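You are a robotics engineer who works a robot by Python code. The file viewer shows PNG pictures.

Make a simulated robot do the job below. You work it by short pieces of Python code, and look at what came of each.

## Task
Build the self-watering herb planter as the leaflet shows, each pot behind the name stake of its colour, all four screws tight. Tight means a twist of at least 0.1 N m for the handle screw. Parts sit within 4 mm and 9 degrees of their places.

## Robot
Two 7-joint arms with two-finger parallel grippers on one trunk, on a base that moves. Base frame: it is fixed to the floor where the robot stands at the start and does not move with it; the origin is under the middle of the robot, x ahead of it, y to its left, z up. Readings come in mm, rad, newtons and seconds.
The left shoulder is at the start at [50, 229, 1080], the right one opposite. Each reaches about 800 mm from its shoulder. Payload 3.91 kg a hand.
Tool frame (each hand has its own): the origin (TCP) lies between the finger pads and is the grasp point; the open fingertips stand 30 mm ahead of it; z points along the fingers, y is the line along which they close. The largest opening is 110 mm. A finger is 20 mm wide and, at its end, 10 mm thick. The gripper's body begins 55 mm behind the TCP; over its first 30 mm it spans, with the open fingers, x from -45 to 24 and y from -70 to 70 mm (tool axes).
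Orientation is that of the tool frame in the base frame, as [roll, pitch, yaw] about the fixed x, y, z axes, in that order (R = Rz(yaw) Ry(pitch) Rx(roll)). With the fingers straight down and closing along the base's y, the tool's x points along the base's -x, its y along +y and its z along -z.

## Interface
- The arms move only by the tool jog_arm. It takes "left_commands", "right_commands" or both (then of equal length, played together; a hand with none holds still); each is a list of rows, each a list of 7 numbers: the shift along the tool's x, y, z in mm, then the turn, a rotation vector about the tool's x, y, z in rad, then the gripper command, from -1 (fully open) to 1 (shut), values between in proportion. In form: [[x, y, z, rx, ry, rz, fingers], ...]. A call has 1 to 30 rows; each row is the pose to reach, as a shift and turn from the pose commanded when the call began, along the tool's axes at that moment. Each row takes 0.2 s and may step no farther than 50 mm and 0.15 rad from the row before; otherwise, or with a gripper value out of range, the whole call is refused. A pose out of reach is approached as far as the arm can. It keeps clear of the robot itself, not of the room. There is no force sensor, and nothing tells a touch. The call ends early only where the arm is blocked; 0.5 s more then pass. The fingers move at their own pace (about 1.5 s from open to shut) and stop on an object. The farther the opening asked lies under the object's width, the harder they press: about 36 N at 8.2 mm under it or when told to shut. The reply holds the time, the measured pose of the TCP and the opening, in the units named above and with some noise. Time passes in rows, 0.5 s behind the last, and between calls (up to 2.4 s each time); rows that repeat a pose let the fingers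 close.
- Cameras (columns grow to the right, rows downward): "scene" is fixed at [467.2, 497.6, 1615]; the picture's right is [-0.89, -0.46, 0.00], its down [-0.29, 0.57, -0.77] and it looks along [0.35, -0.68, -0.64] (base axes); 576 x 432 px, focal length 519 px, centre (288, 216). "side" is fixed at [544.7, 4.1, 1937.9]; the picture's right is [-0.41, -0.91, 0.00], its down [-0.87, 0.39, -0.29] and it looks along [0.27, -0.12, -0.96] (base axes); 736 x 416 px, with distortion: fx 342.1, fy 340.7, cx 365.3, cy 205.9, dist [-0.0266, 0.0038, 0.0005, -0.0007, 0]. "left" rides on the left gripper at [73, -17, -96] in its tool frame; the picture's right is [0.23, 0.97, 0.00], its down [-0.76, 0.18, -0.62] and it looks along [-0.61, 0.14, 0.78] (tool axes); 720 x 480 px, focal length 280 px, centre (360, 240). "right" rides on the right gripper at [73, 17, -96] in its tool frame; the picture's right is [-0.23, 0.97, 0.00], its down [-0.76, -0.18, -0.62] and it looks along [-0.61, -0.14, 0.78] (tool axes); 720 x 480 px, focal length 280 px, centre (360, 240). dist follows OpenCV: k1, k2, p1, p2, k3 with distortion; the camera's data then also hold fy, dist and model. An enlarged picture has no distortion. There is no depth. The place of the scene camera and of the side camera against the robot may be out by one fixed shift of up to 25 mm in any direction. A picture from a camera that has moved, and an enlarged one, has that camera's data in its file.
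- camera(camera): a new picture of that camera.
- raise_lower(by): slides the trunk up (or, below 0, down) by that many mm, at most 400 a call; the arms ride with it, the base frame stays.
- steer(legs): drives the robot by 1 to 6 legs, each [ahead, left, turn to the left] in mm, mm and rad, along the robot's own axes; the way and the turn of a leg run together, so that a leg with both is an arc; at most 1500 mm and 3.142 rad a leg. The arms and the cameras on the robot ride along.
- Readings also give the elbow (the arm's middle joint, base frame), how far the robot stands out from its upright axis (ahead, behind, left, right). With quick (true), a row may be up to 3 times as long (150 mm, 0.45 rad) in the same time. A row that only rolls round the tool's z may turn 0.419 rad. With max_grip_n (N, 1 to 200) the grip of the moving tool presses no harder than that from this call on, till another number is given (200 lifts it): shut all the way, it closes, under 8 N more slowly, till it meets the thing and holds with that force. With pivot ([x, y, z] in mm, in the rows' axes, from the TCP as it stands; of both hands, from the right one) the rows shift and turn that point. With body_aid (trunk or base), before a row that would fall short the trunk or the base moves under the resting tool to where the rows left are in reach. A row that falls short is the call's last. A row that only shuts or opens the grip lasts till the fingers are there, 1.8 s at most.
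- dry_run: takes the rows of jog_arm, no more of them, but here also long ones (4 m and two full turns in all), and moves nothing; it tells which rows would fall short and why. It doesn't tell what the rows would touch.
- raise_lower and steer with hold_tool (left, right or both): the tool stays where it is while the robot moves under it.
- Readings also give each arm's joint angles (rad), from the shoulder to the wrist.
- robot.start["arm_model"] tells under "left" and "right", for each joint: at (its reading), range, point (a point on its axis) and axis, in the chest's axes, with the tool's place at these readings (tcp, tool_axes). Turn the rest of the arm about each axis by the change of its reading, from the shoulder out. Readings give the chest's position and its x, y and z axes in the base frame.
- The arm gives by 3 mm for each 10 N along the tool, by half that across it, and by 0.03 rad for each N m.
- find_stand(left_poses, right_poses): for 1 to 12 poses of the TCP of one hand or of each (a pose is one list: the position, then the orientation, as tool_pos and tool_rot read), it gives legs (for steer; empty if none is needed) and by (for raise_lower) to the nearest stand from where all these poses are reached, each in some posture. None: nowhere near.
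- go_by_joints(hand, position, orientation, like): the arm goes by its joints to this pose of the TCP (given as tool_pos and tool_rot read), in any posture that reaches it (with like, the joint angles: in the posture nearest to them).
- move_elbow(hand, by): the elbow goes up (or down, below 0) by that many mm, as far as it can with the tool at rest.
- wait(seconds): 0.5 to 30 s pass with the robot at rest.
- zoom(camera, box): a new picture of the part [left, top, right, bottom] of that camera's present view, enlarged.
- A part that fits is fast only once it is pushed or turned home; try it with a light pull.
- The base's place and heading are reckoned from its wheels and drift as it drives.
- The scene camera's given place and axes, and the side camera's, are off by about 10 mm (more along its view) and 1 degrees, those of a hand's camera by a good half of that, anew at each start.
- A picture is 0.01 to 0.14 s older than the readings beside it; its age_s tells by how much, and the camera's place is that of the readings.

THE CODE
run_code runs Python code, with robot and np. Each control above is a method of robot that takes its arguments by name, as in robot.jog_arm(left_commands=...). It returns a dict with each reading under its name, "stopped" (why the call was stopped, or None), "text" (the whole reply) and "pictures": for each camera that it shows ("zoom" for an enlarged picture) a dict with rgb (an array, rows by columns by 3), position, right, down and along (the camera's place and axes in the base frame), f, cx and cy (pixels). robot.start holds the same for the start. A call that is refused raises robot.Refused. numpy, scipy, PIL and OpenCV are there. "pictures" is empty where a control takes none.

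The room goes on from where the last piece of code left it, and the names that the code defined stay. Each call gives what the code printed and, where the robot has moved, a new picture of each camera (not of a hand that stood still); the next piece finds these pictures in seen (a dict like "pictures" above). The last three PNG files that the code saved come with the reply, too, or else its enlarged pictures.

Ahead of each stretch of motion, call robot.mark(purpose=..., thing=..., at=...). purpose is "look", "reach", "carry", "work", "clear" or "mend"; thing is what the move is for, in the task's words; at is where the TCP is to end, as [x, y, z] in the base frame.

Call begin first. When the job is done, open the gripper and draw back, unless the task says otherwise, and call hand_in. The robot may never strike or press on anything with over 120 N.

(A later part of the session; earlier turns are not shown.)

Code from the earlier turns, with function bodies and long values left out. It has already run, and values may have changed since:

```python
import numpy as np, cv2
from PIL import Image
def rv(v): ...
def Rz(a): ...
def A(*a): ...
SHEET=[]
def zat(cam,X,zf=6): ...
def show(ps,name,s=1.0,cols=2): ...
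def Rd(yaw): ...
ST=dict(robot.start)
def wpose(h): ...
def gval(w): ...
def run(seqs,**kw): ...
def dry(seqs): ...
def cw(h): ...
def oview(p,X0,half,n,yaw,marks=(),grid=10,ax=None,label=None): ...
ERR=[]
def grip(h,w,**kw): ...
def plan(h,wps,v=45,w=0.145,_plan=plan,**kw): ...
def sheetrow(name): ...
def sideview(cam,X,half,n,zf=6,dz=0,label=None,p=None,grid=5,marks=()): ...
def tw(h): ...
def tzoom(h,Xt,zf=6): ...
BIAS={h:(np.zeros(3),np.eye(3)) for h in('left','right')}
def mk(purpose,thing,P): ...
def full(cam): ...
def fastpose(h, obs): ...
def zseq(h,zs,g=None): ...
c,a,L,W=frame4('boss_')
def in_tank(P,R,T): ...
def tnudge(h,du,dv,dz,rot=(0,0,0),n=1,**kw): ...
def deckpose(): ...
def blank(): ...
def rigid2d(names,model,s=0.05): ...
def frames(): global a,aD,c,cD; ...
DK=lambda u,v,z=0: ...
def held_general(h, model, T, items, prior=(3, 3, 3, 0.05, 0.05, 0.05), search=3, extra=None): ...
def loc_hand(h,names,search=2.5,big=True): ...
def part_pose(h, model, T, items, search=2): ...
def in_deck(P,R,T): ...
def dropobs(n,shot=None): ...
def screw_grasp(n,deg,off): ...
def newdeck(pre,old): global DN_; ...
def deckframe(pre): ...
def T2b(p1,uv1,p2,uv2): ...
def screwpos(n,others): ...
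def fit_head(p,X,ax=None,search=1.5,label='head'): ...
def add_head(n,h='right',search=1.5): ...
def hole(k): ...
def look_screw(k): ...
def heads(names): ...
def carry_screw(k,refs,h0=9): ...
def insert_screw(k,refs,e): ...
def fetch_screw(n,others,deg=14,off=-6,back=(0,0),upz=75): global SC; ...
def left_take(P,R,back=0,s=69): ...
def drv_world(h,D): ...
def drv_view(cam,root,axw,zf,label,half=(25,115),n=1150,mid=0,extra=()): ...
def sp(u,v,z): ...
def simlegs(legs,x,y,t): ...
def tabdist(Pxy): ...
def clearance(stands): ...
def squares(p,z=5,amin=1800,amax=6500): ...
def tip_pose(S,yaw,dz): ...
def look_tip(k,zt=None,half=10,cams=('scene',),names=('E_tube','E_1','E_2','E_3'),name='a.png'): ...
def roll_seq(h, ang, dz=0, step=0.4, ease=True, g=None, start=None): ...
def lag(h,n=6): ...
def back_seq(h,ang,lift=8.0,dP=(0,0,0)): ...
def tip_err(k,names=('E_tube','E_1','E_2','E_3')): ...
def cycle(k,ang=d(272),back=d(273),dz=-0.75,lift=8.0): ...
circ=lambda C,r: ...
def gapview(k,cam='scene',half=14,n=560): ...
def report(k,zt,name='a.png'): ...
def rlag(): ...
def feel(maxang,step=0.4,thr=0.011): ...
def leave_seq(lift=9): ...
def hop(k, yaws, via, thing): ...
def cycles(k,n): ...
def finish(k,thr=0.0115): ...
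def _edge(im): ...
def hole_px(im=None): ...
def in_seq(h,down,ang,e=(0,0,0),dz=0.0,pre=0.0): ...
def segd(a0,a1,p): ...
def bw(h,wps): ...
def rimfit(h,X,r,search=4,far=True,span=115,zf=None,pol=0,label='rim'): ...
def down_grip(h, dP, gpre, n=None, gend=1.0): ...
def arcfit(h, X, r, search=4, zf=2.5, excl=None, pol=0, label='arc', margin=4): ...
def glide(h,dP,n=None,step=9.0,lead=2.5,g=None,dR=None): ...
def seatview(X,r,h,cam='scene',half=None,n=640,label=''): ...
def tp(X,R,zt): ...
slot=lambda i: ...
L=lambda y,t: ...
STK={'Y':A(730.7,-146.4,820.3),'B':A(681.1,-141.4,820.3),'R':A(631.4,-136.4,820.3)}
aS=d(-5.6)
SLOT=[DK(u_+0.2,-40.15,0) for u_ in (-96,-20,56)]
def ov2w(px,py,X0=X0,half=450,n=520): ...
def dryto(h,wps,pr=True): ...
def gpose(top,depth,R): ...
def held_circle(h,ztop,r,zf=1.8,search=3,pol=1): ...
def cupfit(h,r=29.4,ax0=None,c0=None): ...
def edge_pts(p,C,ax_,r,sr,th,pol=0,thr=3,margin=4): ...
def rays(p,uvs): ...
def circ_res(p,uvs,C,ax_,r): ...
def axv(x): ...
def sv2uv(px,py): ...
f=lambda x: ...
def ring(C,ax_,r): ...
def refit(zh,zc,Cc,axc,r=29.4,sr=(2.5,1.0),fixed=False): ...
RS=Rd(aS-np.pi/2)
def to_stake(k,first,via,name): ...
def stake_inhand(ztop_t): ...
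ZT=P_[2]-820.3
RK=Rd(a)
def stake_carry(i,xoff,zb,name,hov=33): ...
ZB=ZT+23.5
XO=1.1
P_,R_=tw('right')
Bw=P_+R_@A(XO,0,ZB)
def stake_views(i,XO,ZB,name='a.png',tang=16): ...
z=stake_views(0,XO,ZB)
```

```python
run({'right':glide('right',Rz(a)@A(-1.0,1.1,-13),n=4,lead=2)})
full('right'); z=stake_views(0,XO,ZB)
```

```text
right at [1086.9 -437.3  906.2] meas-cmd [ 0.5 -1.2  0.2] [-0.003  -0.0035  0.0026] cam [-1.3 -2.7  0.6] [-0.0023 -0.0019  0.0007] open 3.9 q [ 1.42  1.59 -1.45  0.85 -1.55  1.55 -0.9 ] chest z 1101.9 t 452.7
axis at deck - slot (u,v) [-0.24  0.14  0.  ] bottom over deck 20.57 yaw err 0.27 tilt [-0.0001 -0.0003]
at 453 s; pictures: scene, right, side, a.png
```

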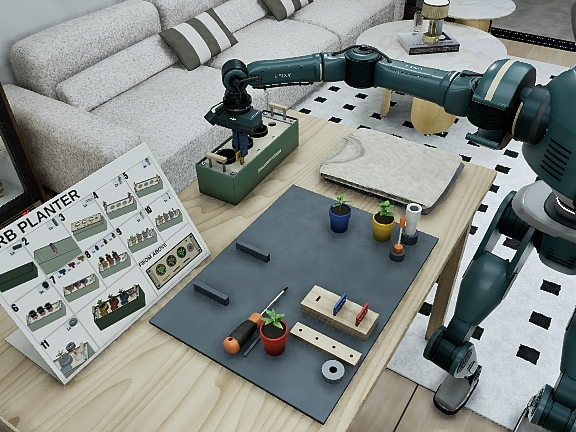

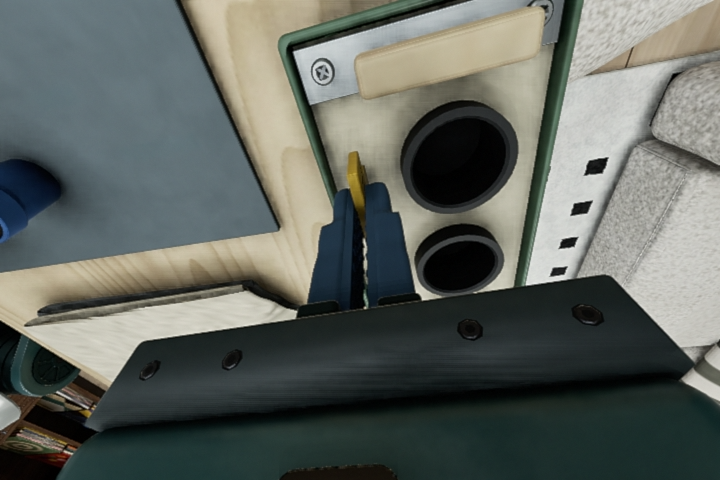

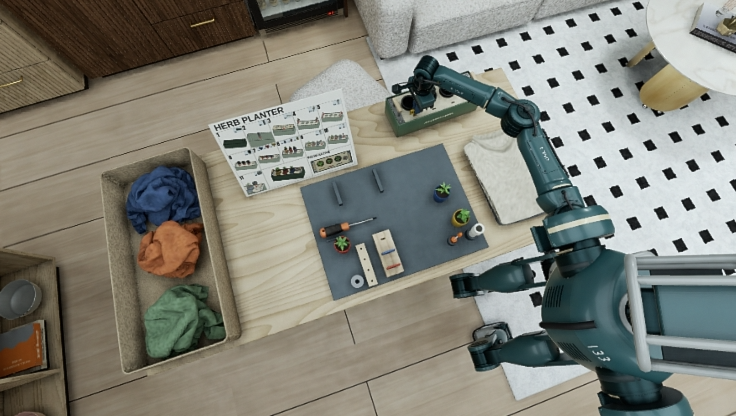

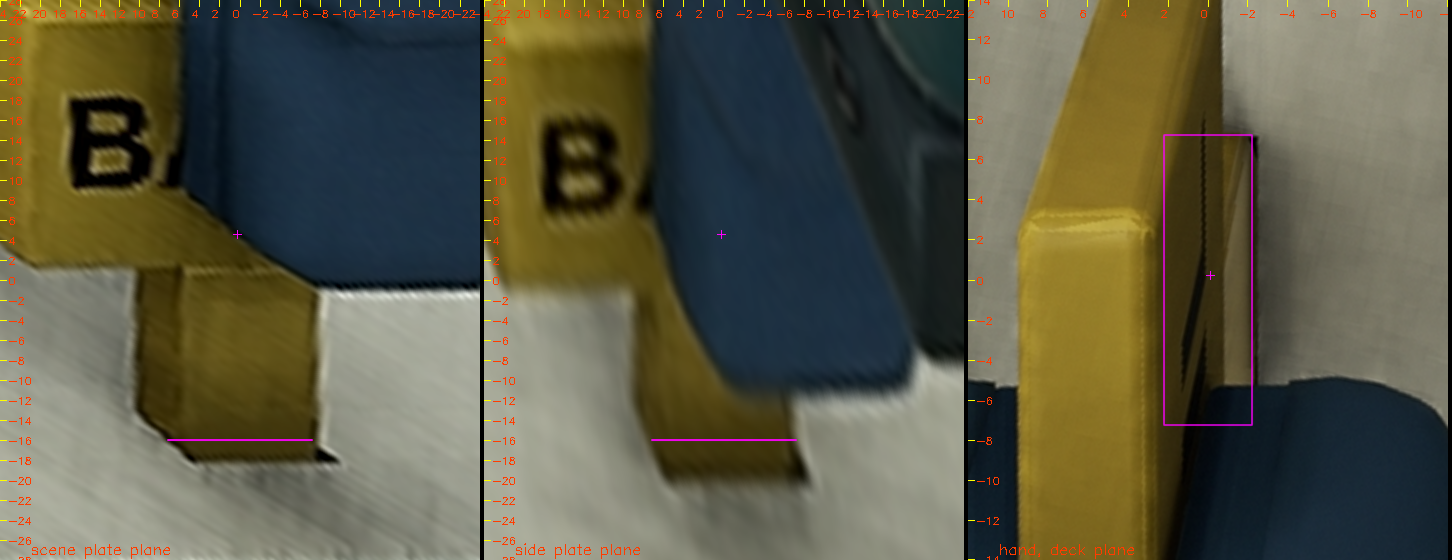

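```python
run({'right':glide('right',Rz(a)@A(0.5,0,-21.5),n=4,lead=3)})
full('right'); z=stake_views(0,XO,ZB)
```

```text
right at [1086.6 -438.3  887.6] meas-cmd [ 0.2 -1.7  3.1] [-0.0007  0.0016  0.0016] cam [-1.  -2.2  3.1] [-0.0011 -0.0001  0.0007] open 3.9 q [ 1.37  1.58 -1.48  0.83 -1.49  1.49 -0.92] chest z 1100.7 t 453.7
axis at deck - slot (u,v) [-0.32  0.3   0.  ] bottom over deck 1.62 yaw err 0.27 tilt [-0.0019  0.0009]
at 454 s; pictures: scene, right, side, a.png
```

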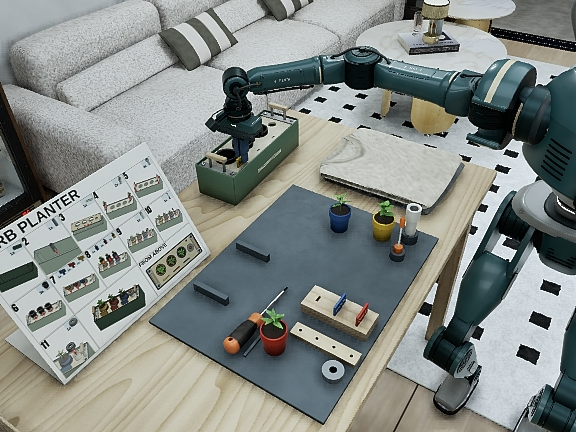

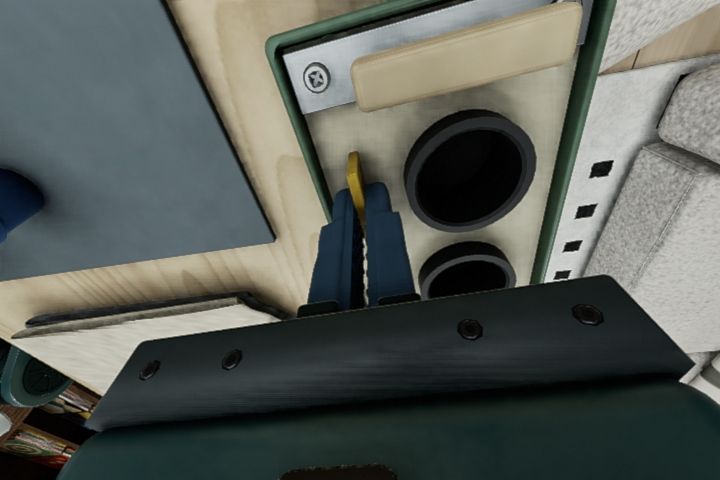

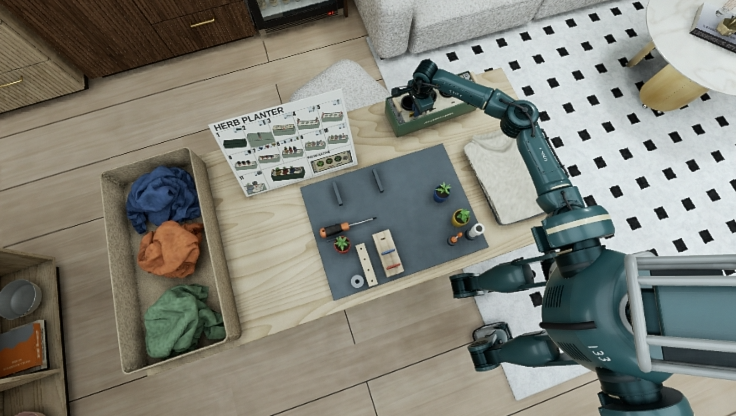

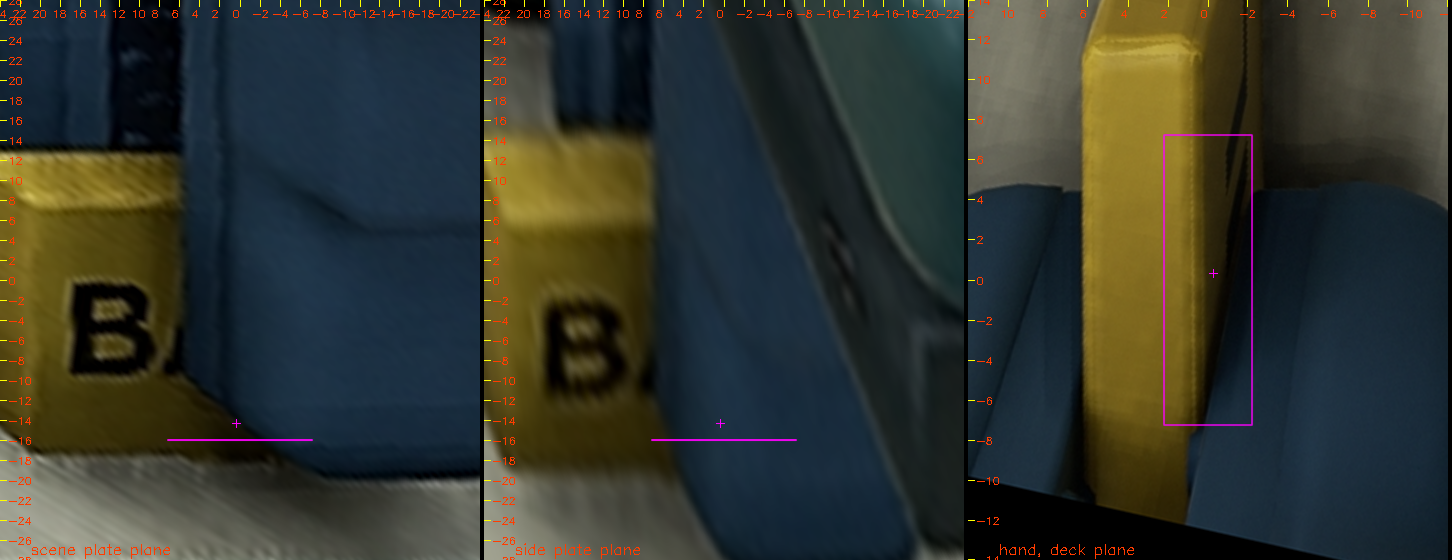

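```python
mk('work','yellow name stake',tw('right')[0]-A(0,0,1.5))
run({'right':zseq('right',[-3.5,-7])})
full('right'); z=stake_views(0,XO,ZB)
```

```text
right at [1086.3 -438.3  887.5] meas-cmd [-0.1 -1.7 10. ] [ 0.0008 -0.0077 -0.0034] cam [-0.8 -1.7 10.2] [-0.0015 -0.0062 -0.002 ] open 3.9 q [ 1.36  1.57 -1.49  0.83 -1.49  1.48 -0.91] chest z 1102.4 t 454.4
axis at deck - slot (u,v) [-0.84  0.71  0.  ] bottom over deck 1.73 yaw err 0.11 tilt [0.0043 0.0005]
at 454 s; pictures: scene, side, a.png
```

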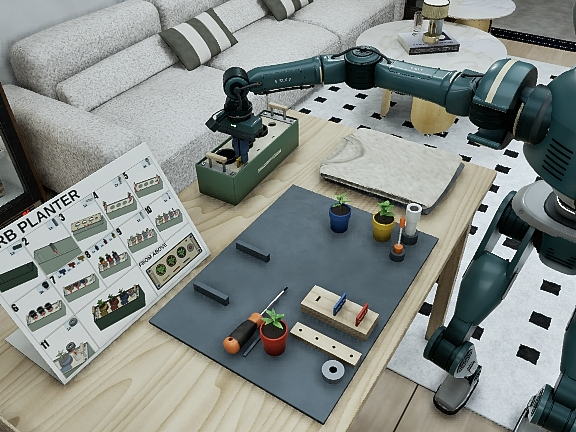

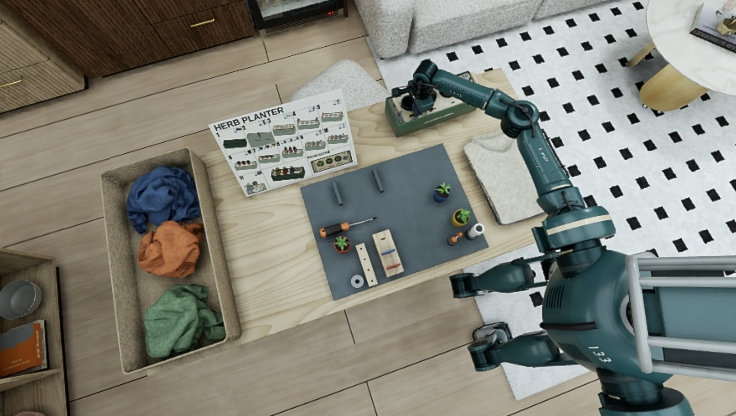

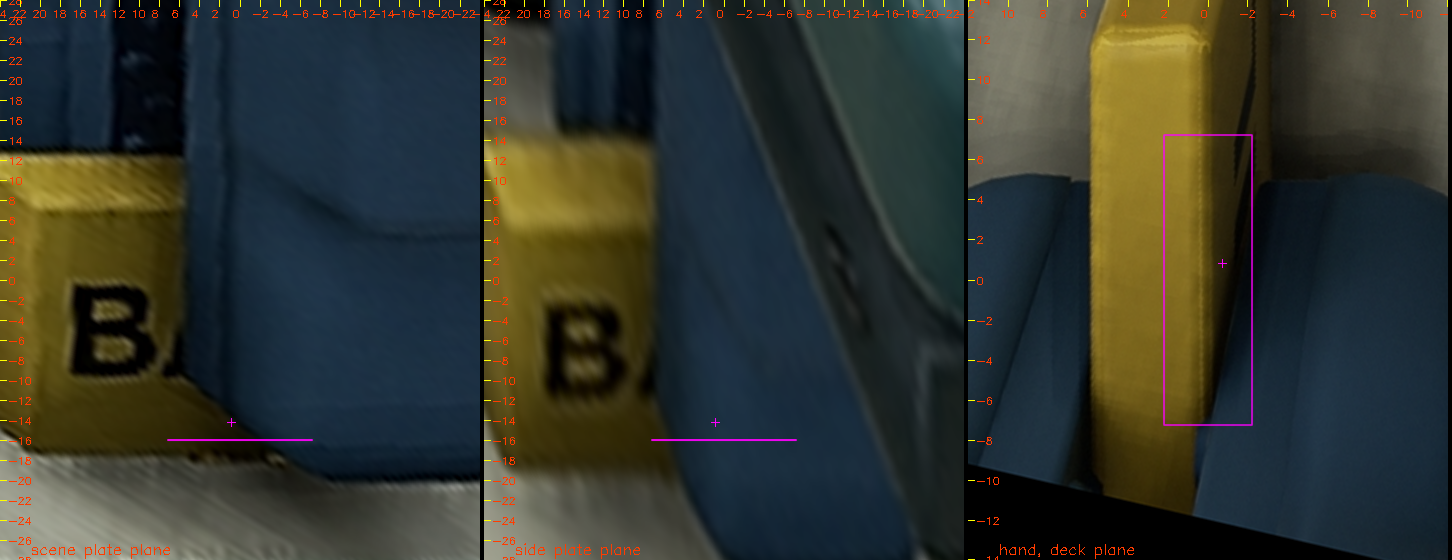

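```python
def gap_view(i,label=''):
    U=Rz(a)[:,0]; V=Rz(a)[:,1]; S=SLOT[i]-2.5*V
    z=zat('scene',S,6); acc=z['rgb'].astype(float)
    for k in range(2): acc+=zat('scene',S,6)['rgb']
    z['rgb']=(acc/3).astype(np.uint8)
    im=oview(z,S+A(0,0,11)-12*U,(18,16),420,0,ax=np.array([A(0,0,1.),-U,-V]),grid=2,label=label,marks=[np.array([S-10*U,S-28*U]),np.array([S-24*U+A(0,0,23.5),S-28*U+A(0,0,23.5)])]); return SHEET.pop()
GV=[gap_view(0,'33 N')]
run({'right':zseq('right',[-2.5,-4.5])})
GV.append(gap_view(0,'48 N')); SHEET.extend(GV); sheetrow('a.png')
```

```text
right at [1086.2 -438.3  887.5] meas-cmd [-0.2 -1.7 14.5] [ 0.0007 -0.0087 -0.0044] cam [-1.  -1.7 14.7] [-0.0013 -0.0087 -0.0033] open 3.9 q [ 1.36  1.57 -1.49  0.83 -1.49  1.48 -0.91] chest z 1102.2 t 454.9
at 455 s; pictures: scene, side, a.png
```

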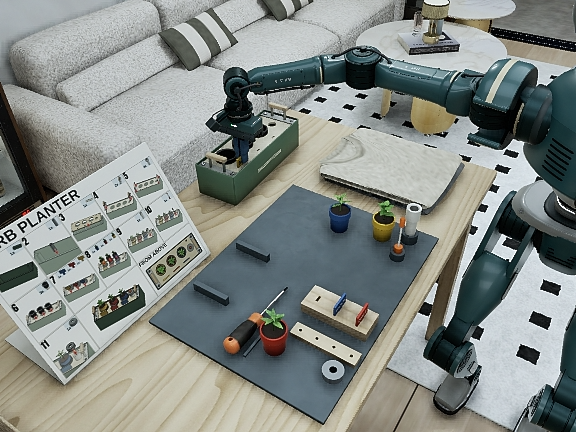

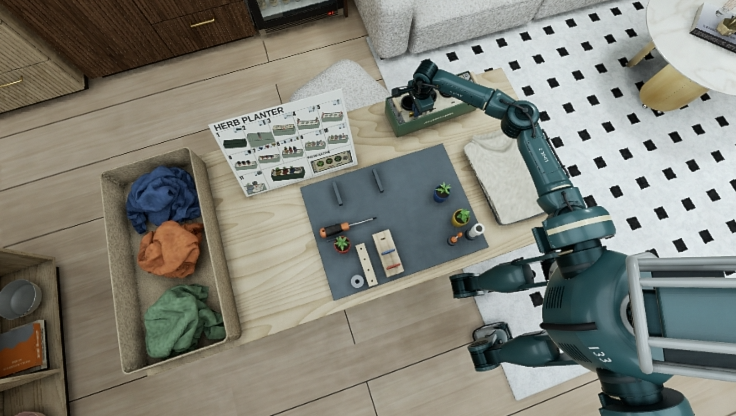

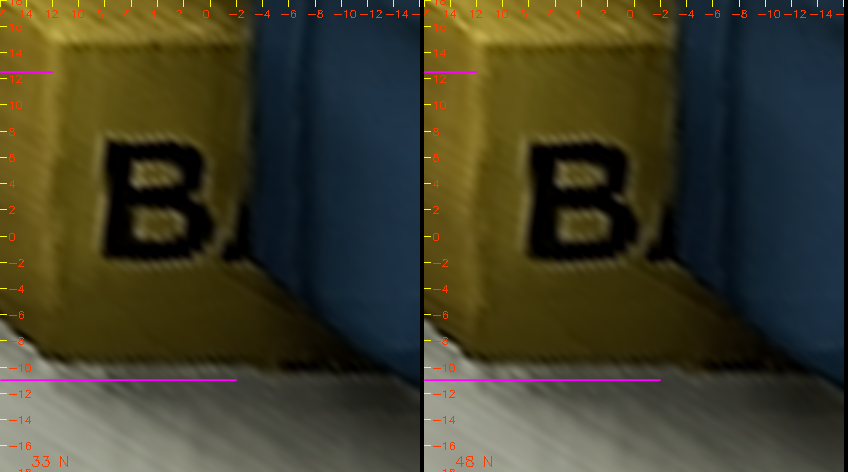

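```python
X=STK['Y']*A(1,1,0)+A(0,0,794.5)
for cam in ('scene','side'):
    z=zat(cam,X,6); oview(z,X,(12,16),480,aS,grid=2,marks=[X],label=cam)
U=Rz(aS-np.pi/2)[:,0]; V=Rz(aS-np.pi/2)[:,1]; S=STK['B']*A(1,1,0)+A(0,0,794.5)-2.5*V
z=zat('scene',S,6); oview(z,S+A(0,0,11)-12*U,(18,16),420,0,ax=np.array([A(0,0,1.),-U,-V]),grid=2,label='blue in block',marks=[np.array([S-10*U,S-28*U])])
sheetrow('a.png')
```

```text
at 455 s; pictures: a.png
```

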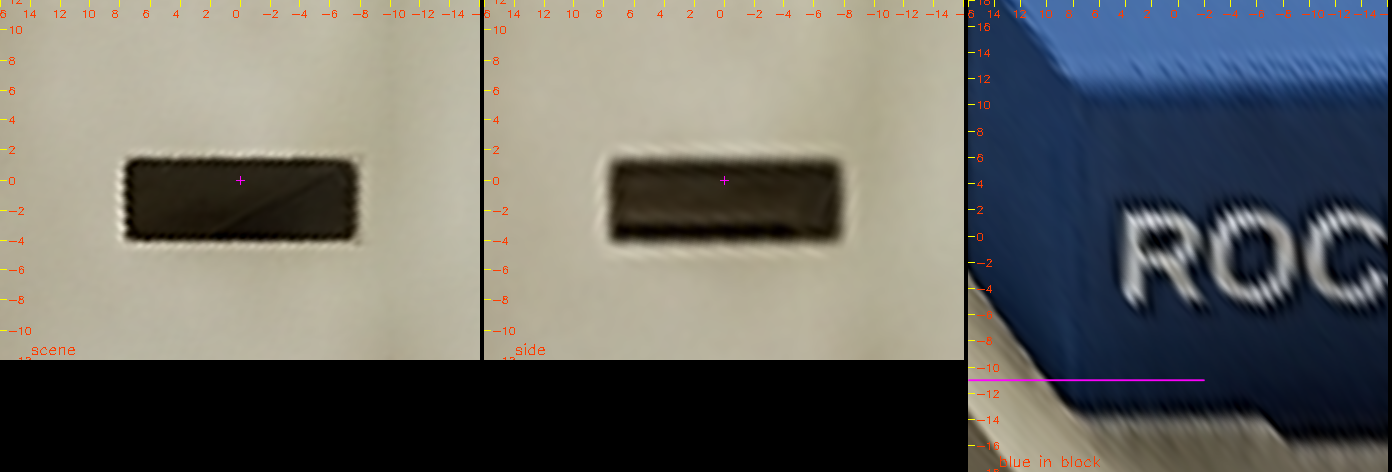

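```python
for k_ in STK: STK[k_]=STK[k_]+A(-1.3,0.1,0)
run({'right':zseq('right',[7,13,15.6])})
GV.append(gap_view(0,'pull')); SHEET.extend(GV); sheetrow('a.png')
```

```text
right at [1086.2 -438.2  887.6] meas-cmd [-0.2 -1.6 -1. ] [-0.0029 -0.0013  0.0006] cam [-1.2 -1.6 -1. ] [-0.0019 -0.0002  0.0008] open 3.9 q [ 1.37  1.58 -1.48  0.84 -1.5   1.49 -0.91] chest z 1100.9 t 455.7
at 456 s; pictures: scene, side, a.png
```

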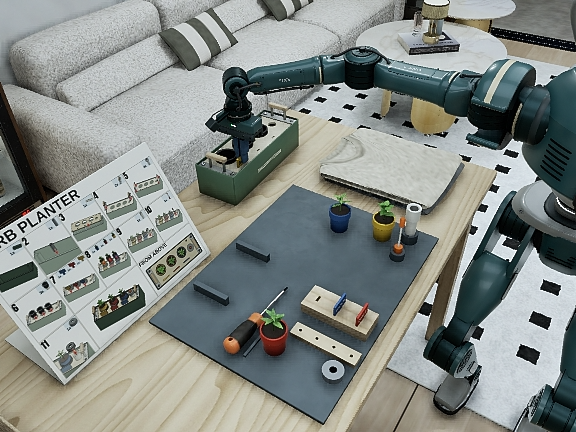

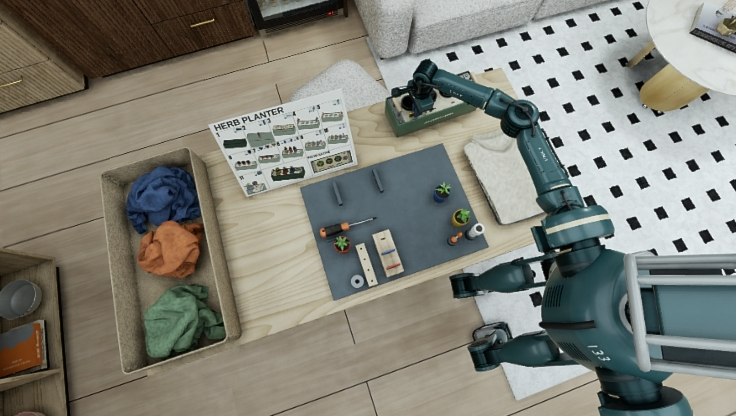

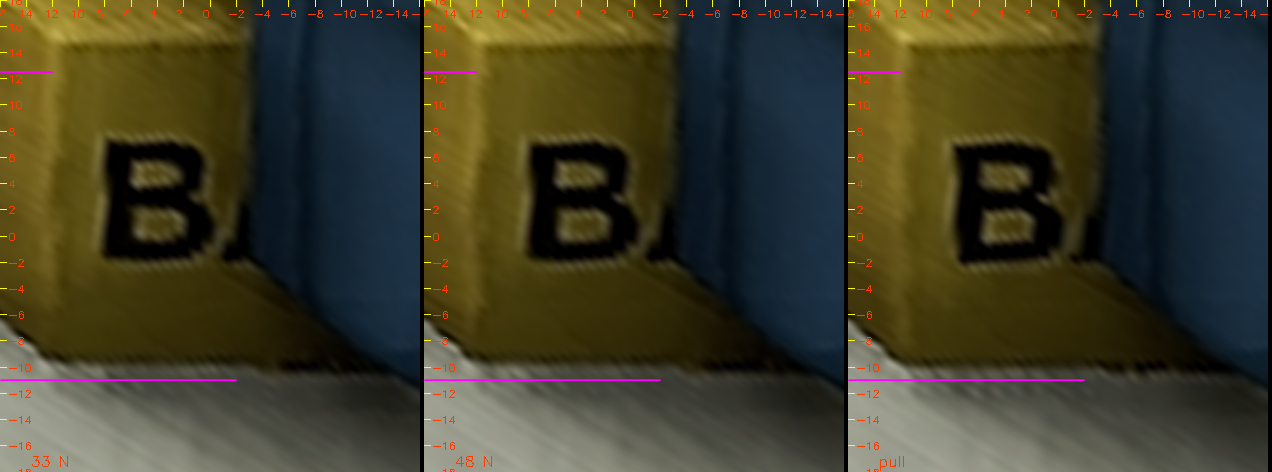

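```python
Pc,Rc=cw('right'); mk('clear','yellow name stake',Pc+A(0,0,45))
grip('right',15)
BIAS['right']=(A(-0.2,-1.2,0.8),rv(A(-0.004,-0.002,-0.004)))
to_stake('R',[(Pc+A(0,0,50),Rc,gval(15))],[(A(860,-285,945),RS,gval(24))],'red name stake')
im=gap_view(0,'free'); Image.fromarray(im).save('b.png')
```

```text
right at [1085.3 -439.1  888.5] meas-cmd [-1.1 -2.5 -0.1] [-0.0029 -0.0013  0.0006] cam [-1.7 -1.6  0.1] [-0.     0.001  0.001] open 14.7 q [ 1.37  1.58 -1.47  0.84 -1.5   1.49 -0.91] chest z 1101.3 t 456.9
dry: every row is in reach
right at [ 628.2 -136.5  859.7] meas-cmd [-2.1 -1.4  0.7] [-0.0025  0.0015  0.0007] cam [-3.7 -2.   2.2] [-0.0032  0.002  -0.    ] open 23.8 q [ 1.36  0.88 -1.46  1.72 -1.7   1.54  0.72] chest z 1101.2 t 460.7
tcp-stake [-3.56 -1.12  0.  ] z 28.446484369071186
at 461 s; pictures: scene, right, side, a.png, b.png
```

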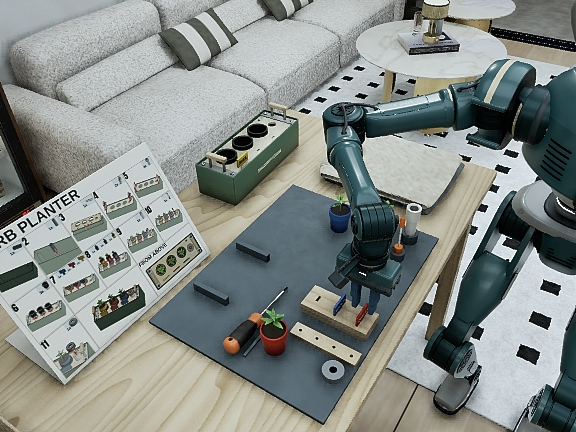

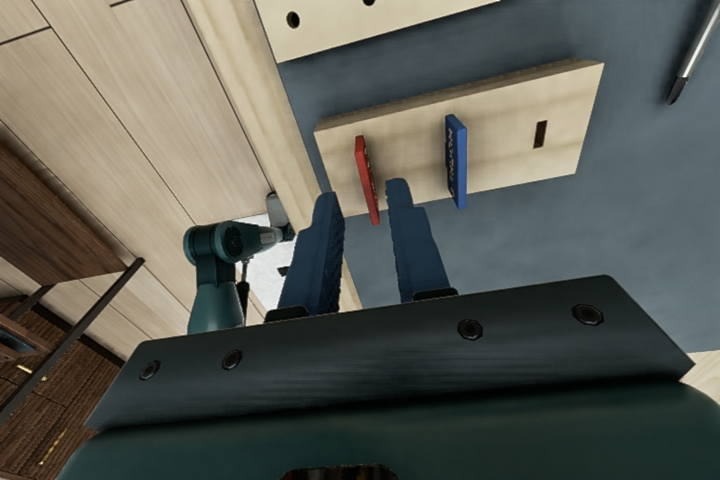

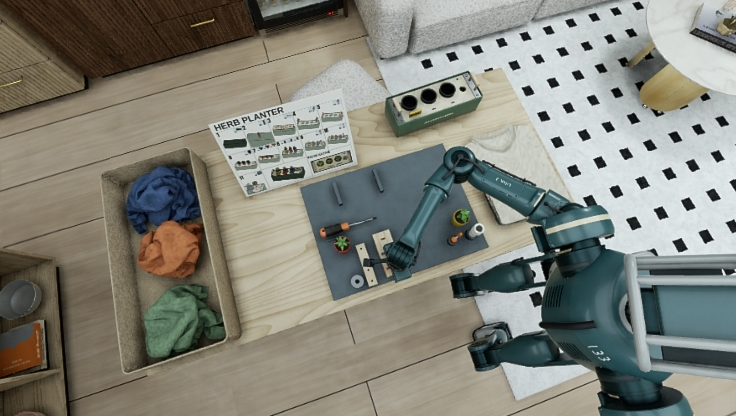

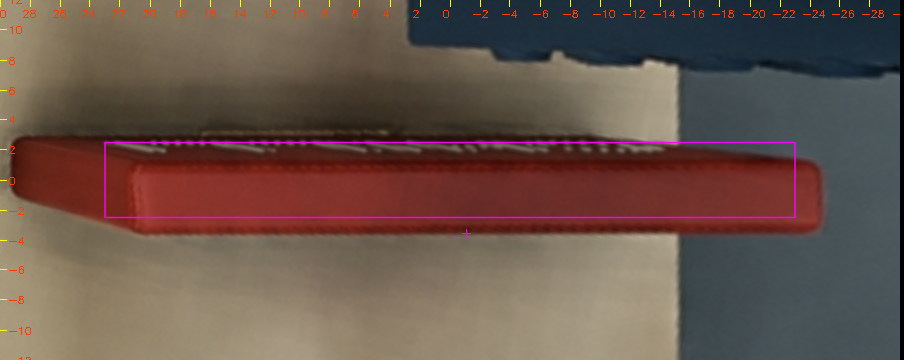

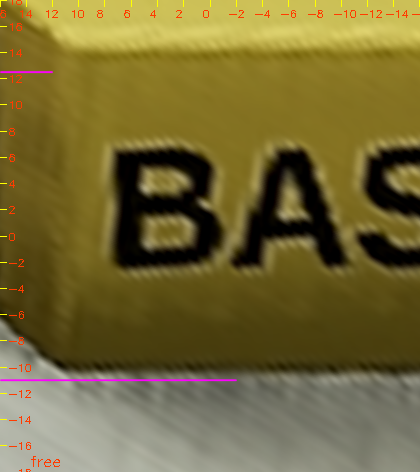

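```python
run({'right':down_grip('right',Rz(aS)@A(2.3,-0.3,-27.8),14)})
full('right'); P_,R_=tw('right'); ZT=0.5*(P_[2]+wpose('right')[0][2])-820.3; print('top at tool z',ZT)
stake_inhand(ZT); im=SHEET.pop(); Image.fromarray(im).save('b.png')
ZB=ZT+25.5; XO=0.5
if 3<ST['right_opening']<6:
    BIAS['right']=(A(-0.8,-2.4,0.0),rv(A(-0.002,-0.003,0.0)))
    stake_carry(1,XO,ZB,'red name stake',hov=30)
    full('right'); z=stake_views(1,XO,ZB)
```

```text
right at [ 631.4 -137.7  830.7] meas-cmd [-1.1 -2.1 -0.5] [-0.0025  0.0015 -0.0013] cam [-2.4 -0.8  0.1] [-0.003   0.0025 -0.0015] open 3.9 q [ 1.33  0.88 -1.5   1.7  -1.74  1.47  0.71] chest z 1102.7 t 462.3
top at tool z 10.721503576870191
dry: every row is in reach
right at [1080.  -512.7  916.1] meas-cmd [-1.8 -0.8  0.5] [-0.0039 -0.0022 -0.0004] cam [-3.7 -0.9  1.7] [-0.0027 -0.0024  0.0006] open 3.9 q [ 1.48  1.78 -1.5   0.98 -1.54  1.56 -0.96] chest z 1102.2 t 467.1
axis at deck - slot (u,v) [-1.35 -3.01  0.  ] bottom over deck 31.72 yaw err 0.03 tilt [-0.0006 -0.0006]
at 467 s; pictures: scene, right, side, b.png, a.png
```

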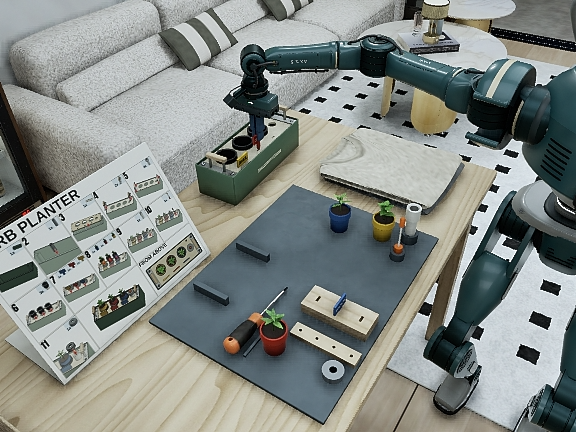

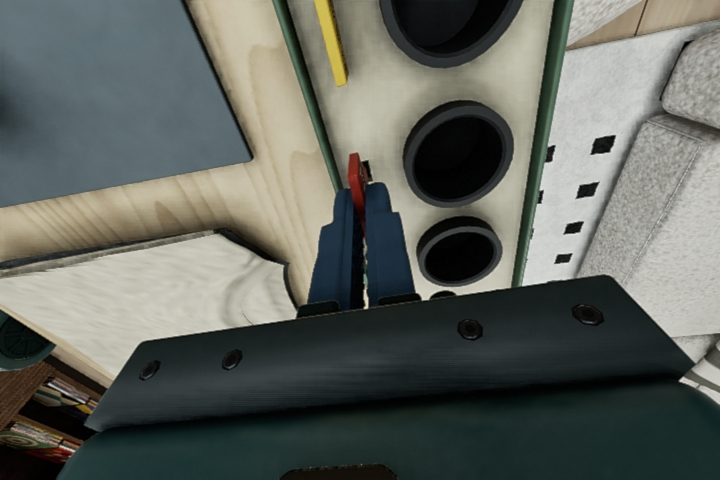

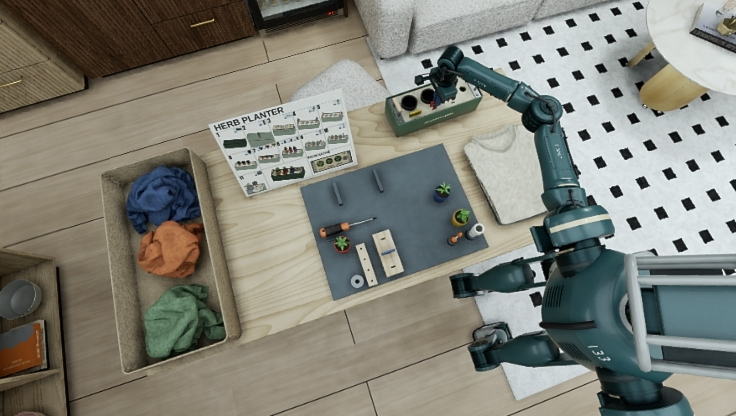

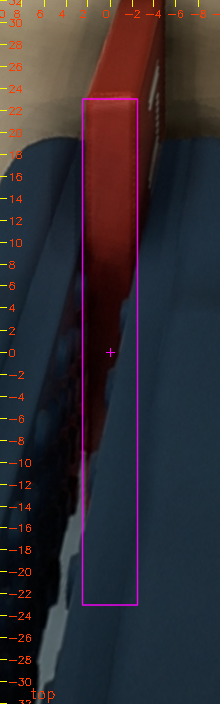

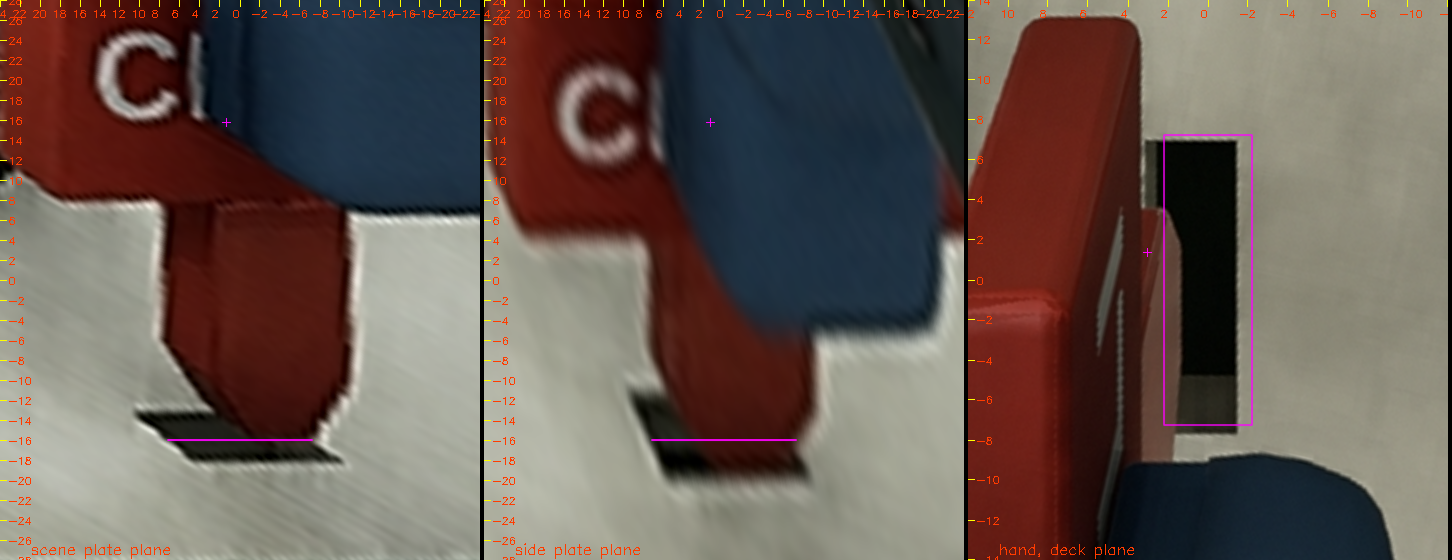

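```python
run({'right':glide('right',Rz(a)@A(1.5,2.2,-12),n=4,lead=4)})
full('right'); z=stake_views(1,XO,ZB)
```

```text
right at [1083.1 -513.4  904.9] meas-cmd [-0.8  0.2  1.3] [0.0005 0.0045 0.0006] cam [-2.5 -1.   1.8] [-0.0009  0.0043  0.0004] open 3.9 q [ 1.46  1.77 -1.54  0.94 -1.51  1.53 -0.98] chest z 1102.2 t 468.3
axis at deck - slot (u,v) [0.19 0.07 0.  ] bottom over deck 19.84 yaw err 0.02 tilt [-0.0073  0.0011]
at 468 s; pictures: scene, right, side, a.png
```

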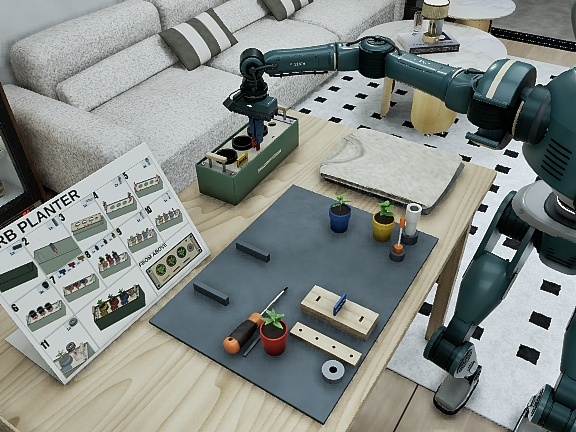

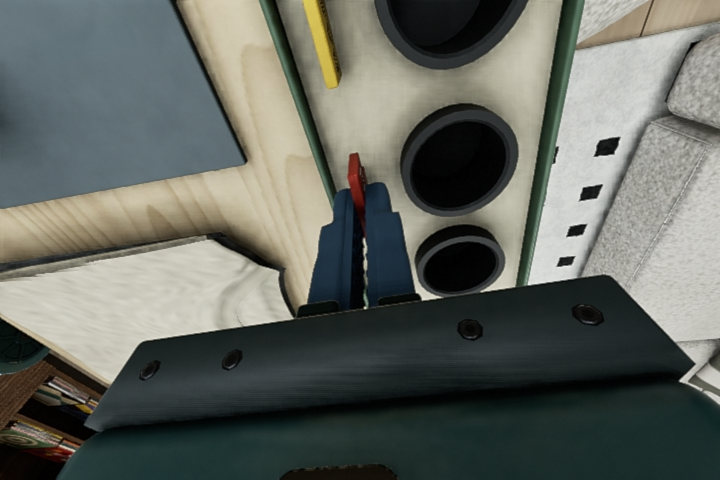

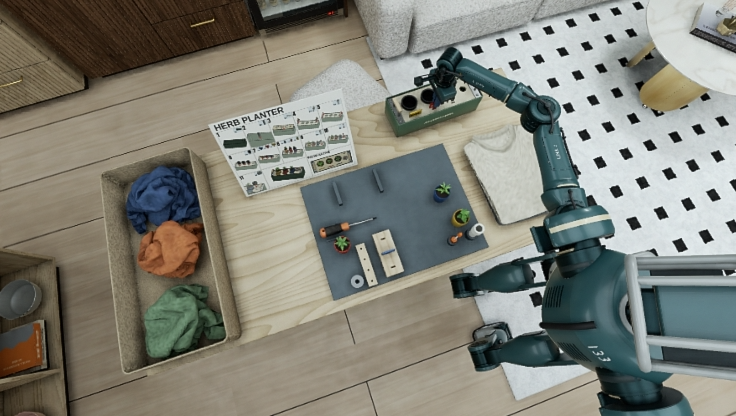

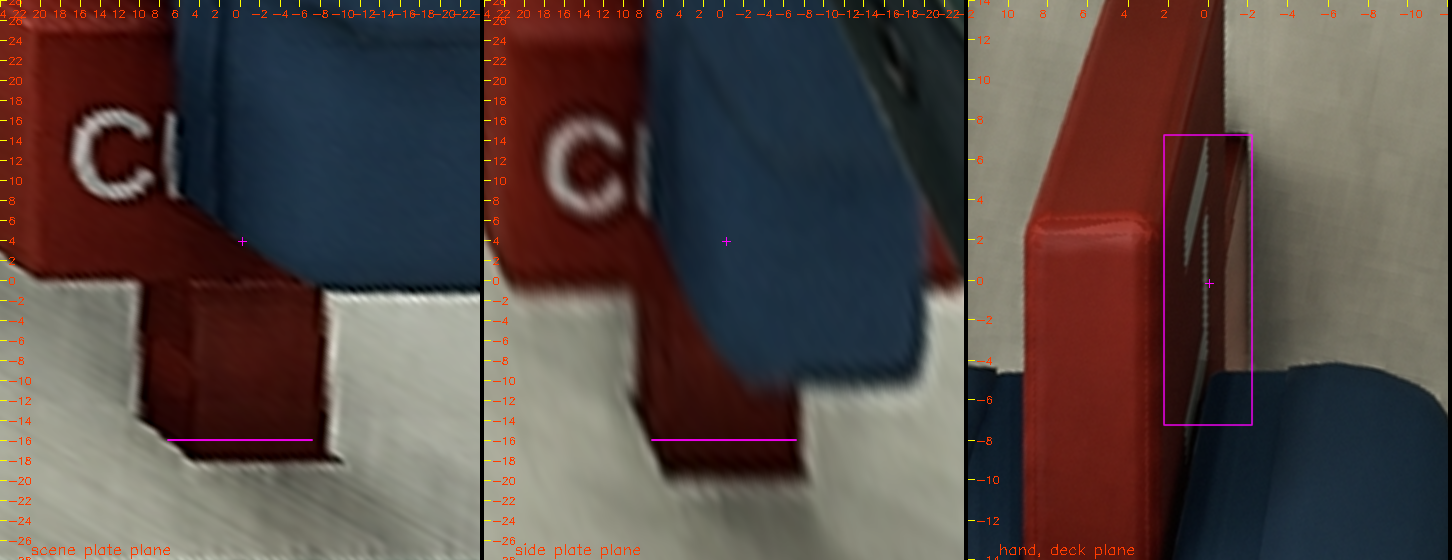

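```python
mk('work','red name stake',tw('right')[0]-A(0,0,19))
run({'right':glide('right',Rz(a)@A(0,-0.5,-25),n=5,lead=3)})
GV=[gap_view(1,'pressed')]
Lz=0.5*(ERR[-1][3][2]+ERR[-1][5][2]); print(Lz)
if 4<Lz<11:
    run({'right':zseq('right',[Lz*0.7,Lz+0.9])}); GV.append(gap_view(1,'pull'))
SHEET.extend(GV); sheetrow('a.png')
```

```text
right at [1082.5 -514.3  887.7] meas-cmd [-0.9 -0.8  9.1] [-0.0004 -0.0106 -0.0004] cam [-2.  -0.4 10.1] [ 0.0012 -0.0118 -0.0006] open 3.9 q [ 1.44  1.77 -1.6   0.96 -1.46  1.45 -0.98] chest z 1101.8 t 469.6
9.599551411897105
right at [1082.9 -514.2  888.1] meas-cmd [-0.5 -0.7 -1. ] [ 0.0001 -0.0025  0.0026] cam [-0.7 -0.7  0.3] [-0.0014 -0.0021 -0.0014] open 3.9 q [ 1.44  1.77 -1.58  0.95 -1.46  1.47 -0.98] chest z 1101.3 t 470.2
at 470 s; pictures: scene, right, side, a.png
```

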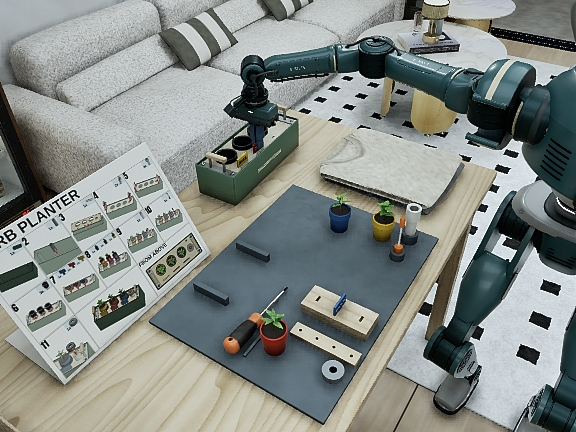

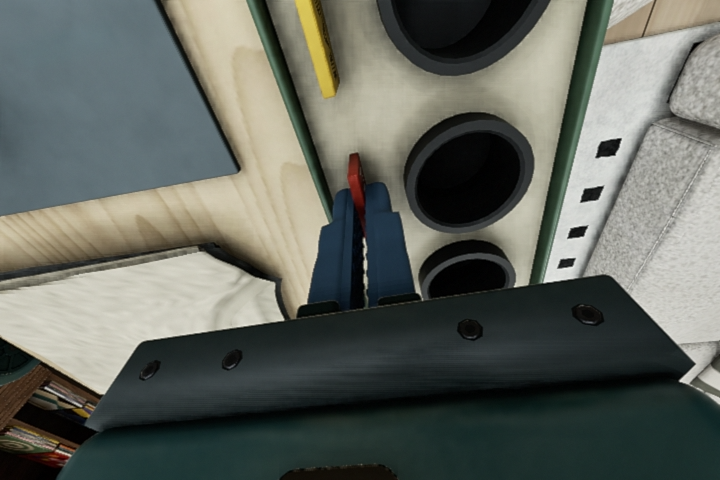

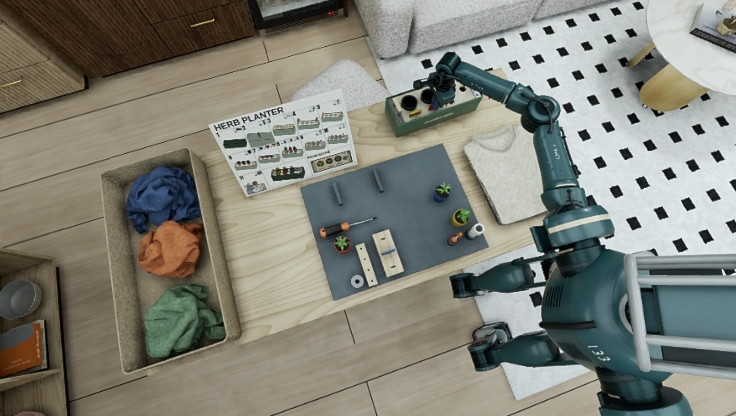

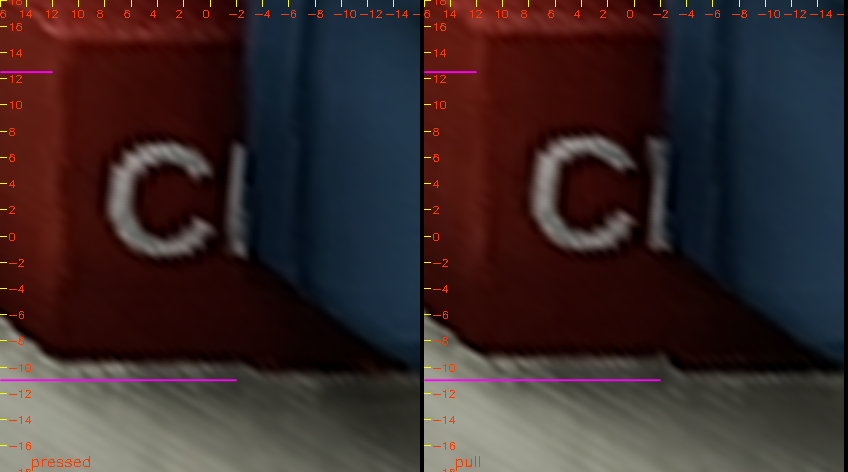

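```python
Pc,Rc=cw('right'); mk('clear','red name stake',Pc+A(0,0,45))
grip('right',15)
BIAS['right']=(A(-1.5,-1.0,0.8),rv(A(-0.003,0.0,-0.002)))
to_stake('B',[(Pc+A(0,0,50),Rc,gval(15))],[(A(880,-310,945),RS,gval(24))],'blue name stake')
SHEET.extend([gap_view(0,'yellow'),gap_view(1,'red')]); sheetrow('b.png')
```

```text
right at [1082.8 -514.6  889.1] meas-cmd [-0.6 -1.1 -0. ] [-0.0028 -0.0003  0.0006] cam [-1.7 -2.4  0.8] [ 0.002   0.0011 -0.0022] open 14.6 q [ 1.44  1.77 -1.58  0.95 -1.46  1.47 -0.98] chest z 1101.7 t 470.8
dry: every row is in reach
right at [ 681.1 -140.2  859.2] meas-cmd [-0.2  0.1  0.2] [ 0.0029 -0.0021 -0.0013] cam [-0.9 -1.5  1.4] [ 0.0027 -0.0035 -0.0025] open 23.9 q [ 1.39  0.98 -1.48  1.68 -1.68  1.51  0.58] chest z 1100.2 t 474.6
tcp-stake [ 0.72 -0.16  0.  ] z 27.61634636690519
at 475 s; pictures: scene, right, side, a.png, b.png
```

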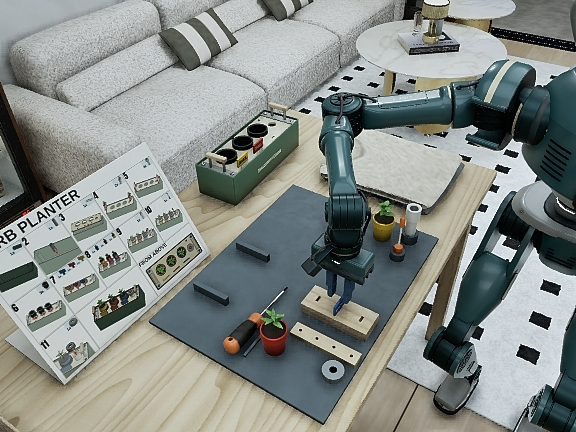

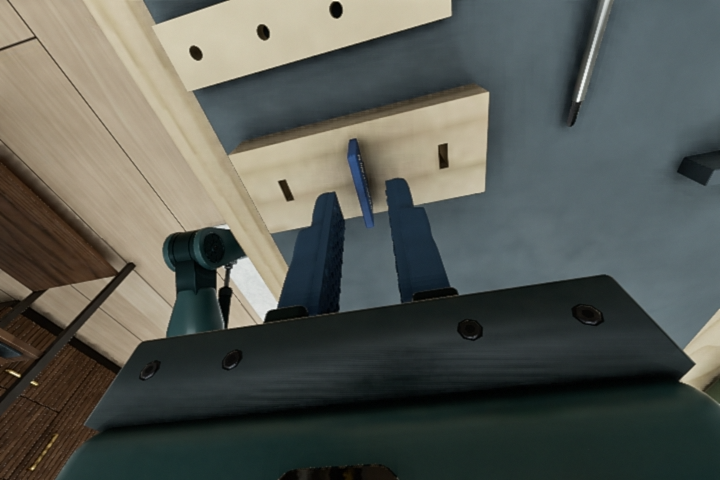

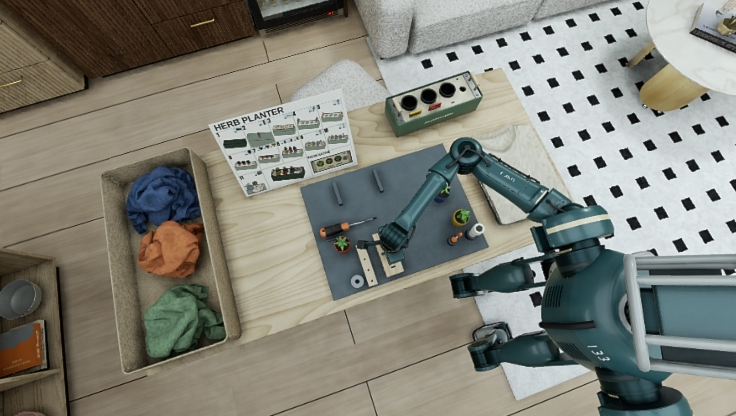

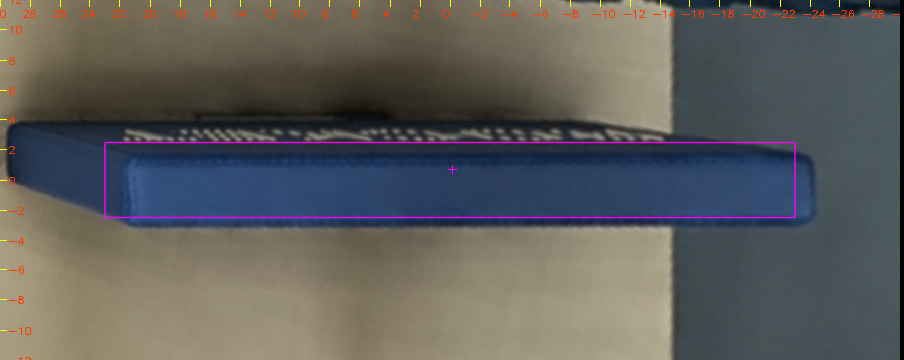

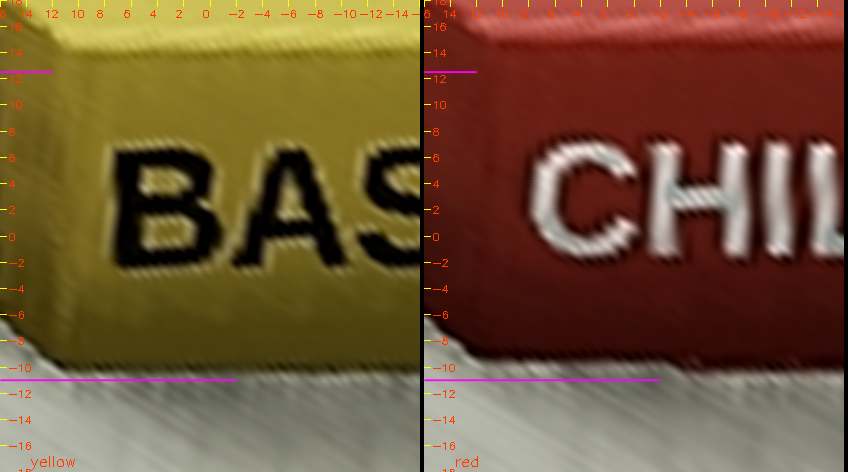

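```python
run({'right':down_grip('right',Rz(aS)@A(-1.2,-0.9,-26.8),14)})
full('right'); P_,R_=tw('right'); ZT=0.5*(P_[2]+wpose('right')[0][2])-820.3; print('top at tool z',ZT)
stake_inhand(ZT); im=SHEET.pop(); Image.fromarray(im).save('b.png')
ZB=ZT+26; XO=0.5
if 3<ST['right_opening']<6:
    BIAS['right']=(A(-1.8,-1.2,0.6),rv(A(-0.002,-0.003,0.0)))
    stake_carry(2,XO,ZB,'blue name stake',hov=30)
    full('right'); z=stake_views(2,XO,ZB)
```

```text
right at [ 680.3 -142.9  832.8] meas-cmd [ 0.3 -1.8  0.6] [ 0.0019 -0.002  -0.0023] cam [-2.7 -0.9  0.6] [ 0.002  -0.0035 -0.0017] open 3.8 q [ 1.34  0.97 -1.5   1.66 -1.72  1.46  0.59] chest z 1100.2 t 476.1
top at tool z 12.479700819306913
dry: every row is in reach
right at [1078.  -591.6  918.5] meas-cmd [-0.7 -2.6  1.2] [ 0.0012 -0.0005  0.0006] cam [-1.2 -2.8  2.2] [ 0.0012 -0.0023  0.0015] open 3.8 q [ 1.51  1.93 -1.54  0.99 -1.54  1.56 -1.1 ] chest z 1104.6 t 480.3
axis at deck - slot (u,v) [1.35 0.63 0.  ] bottom over deck 31.58 yaw err 0.09 tilt [-0.0007  0.0032]
at 480 s; pictures: scene, right, side, b.png, a.png
```

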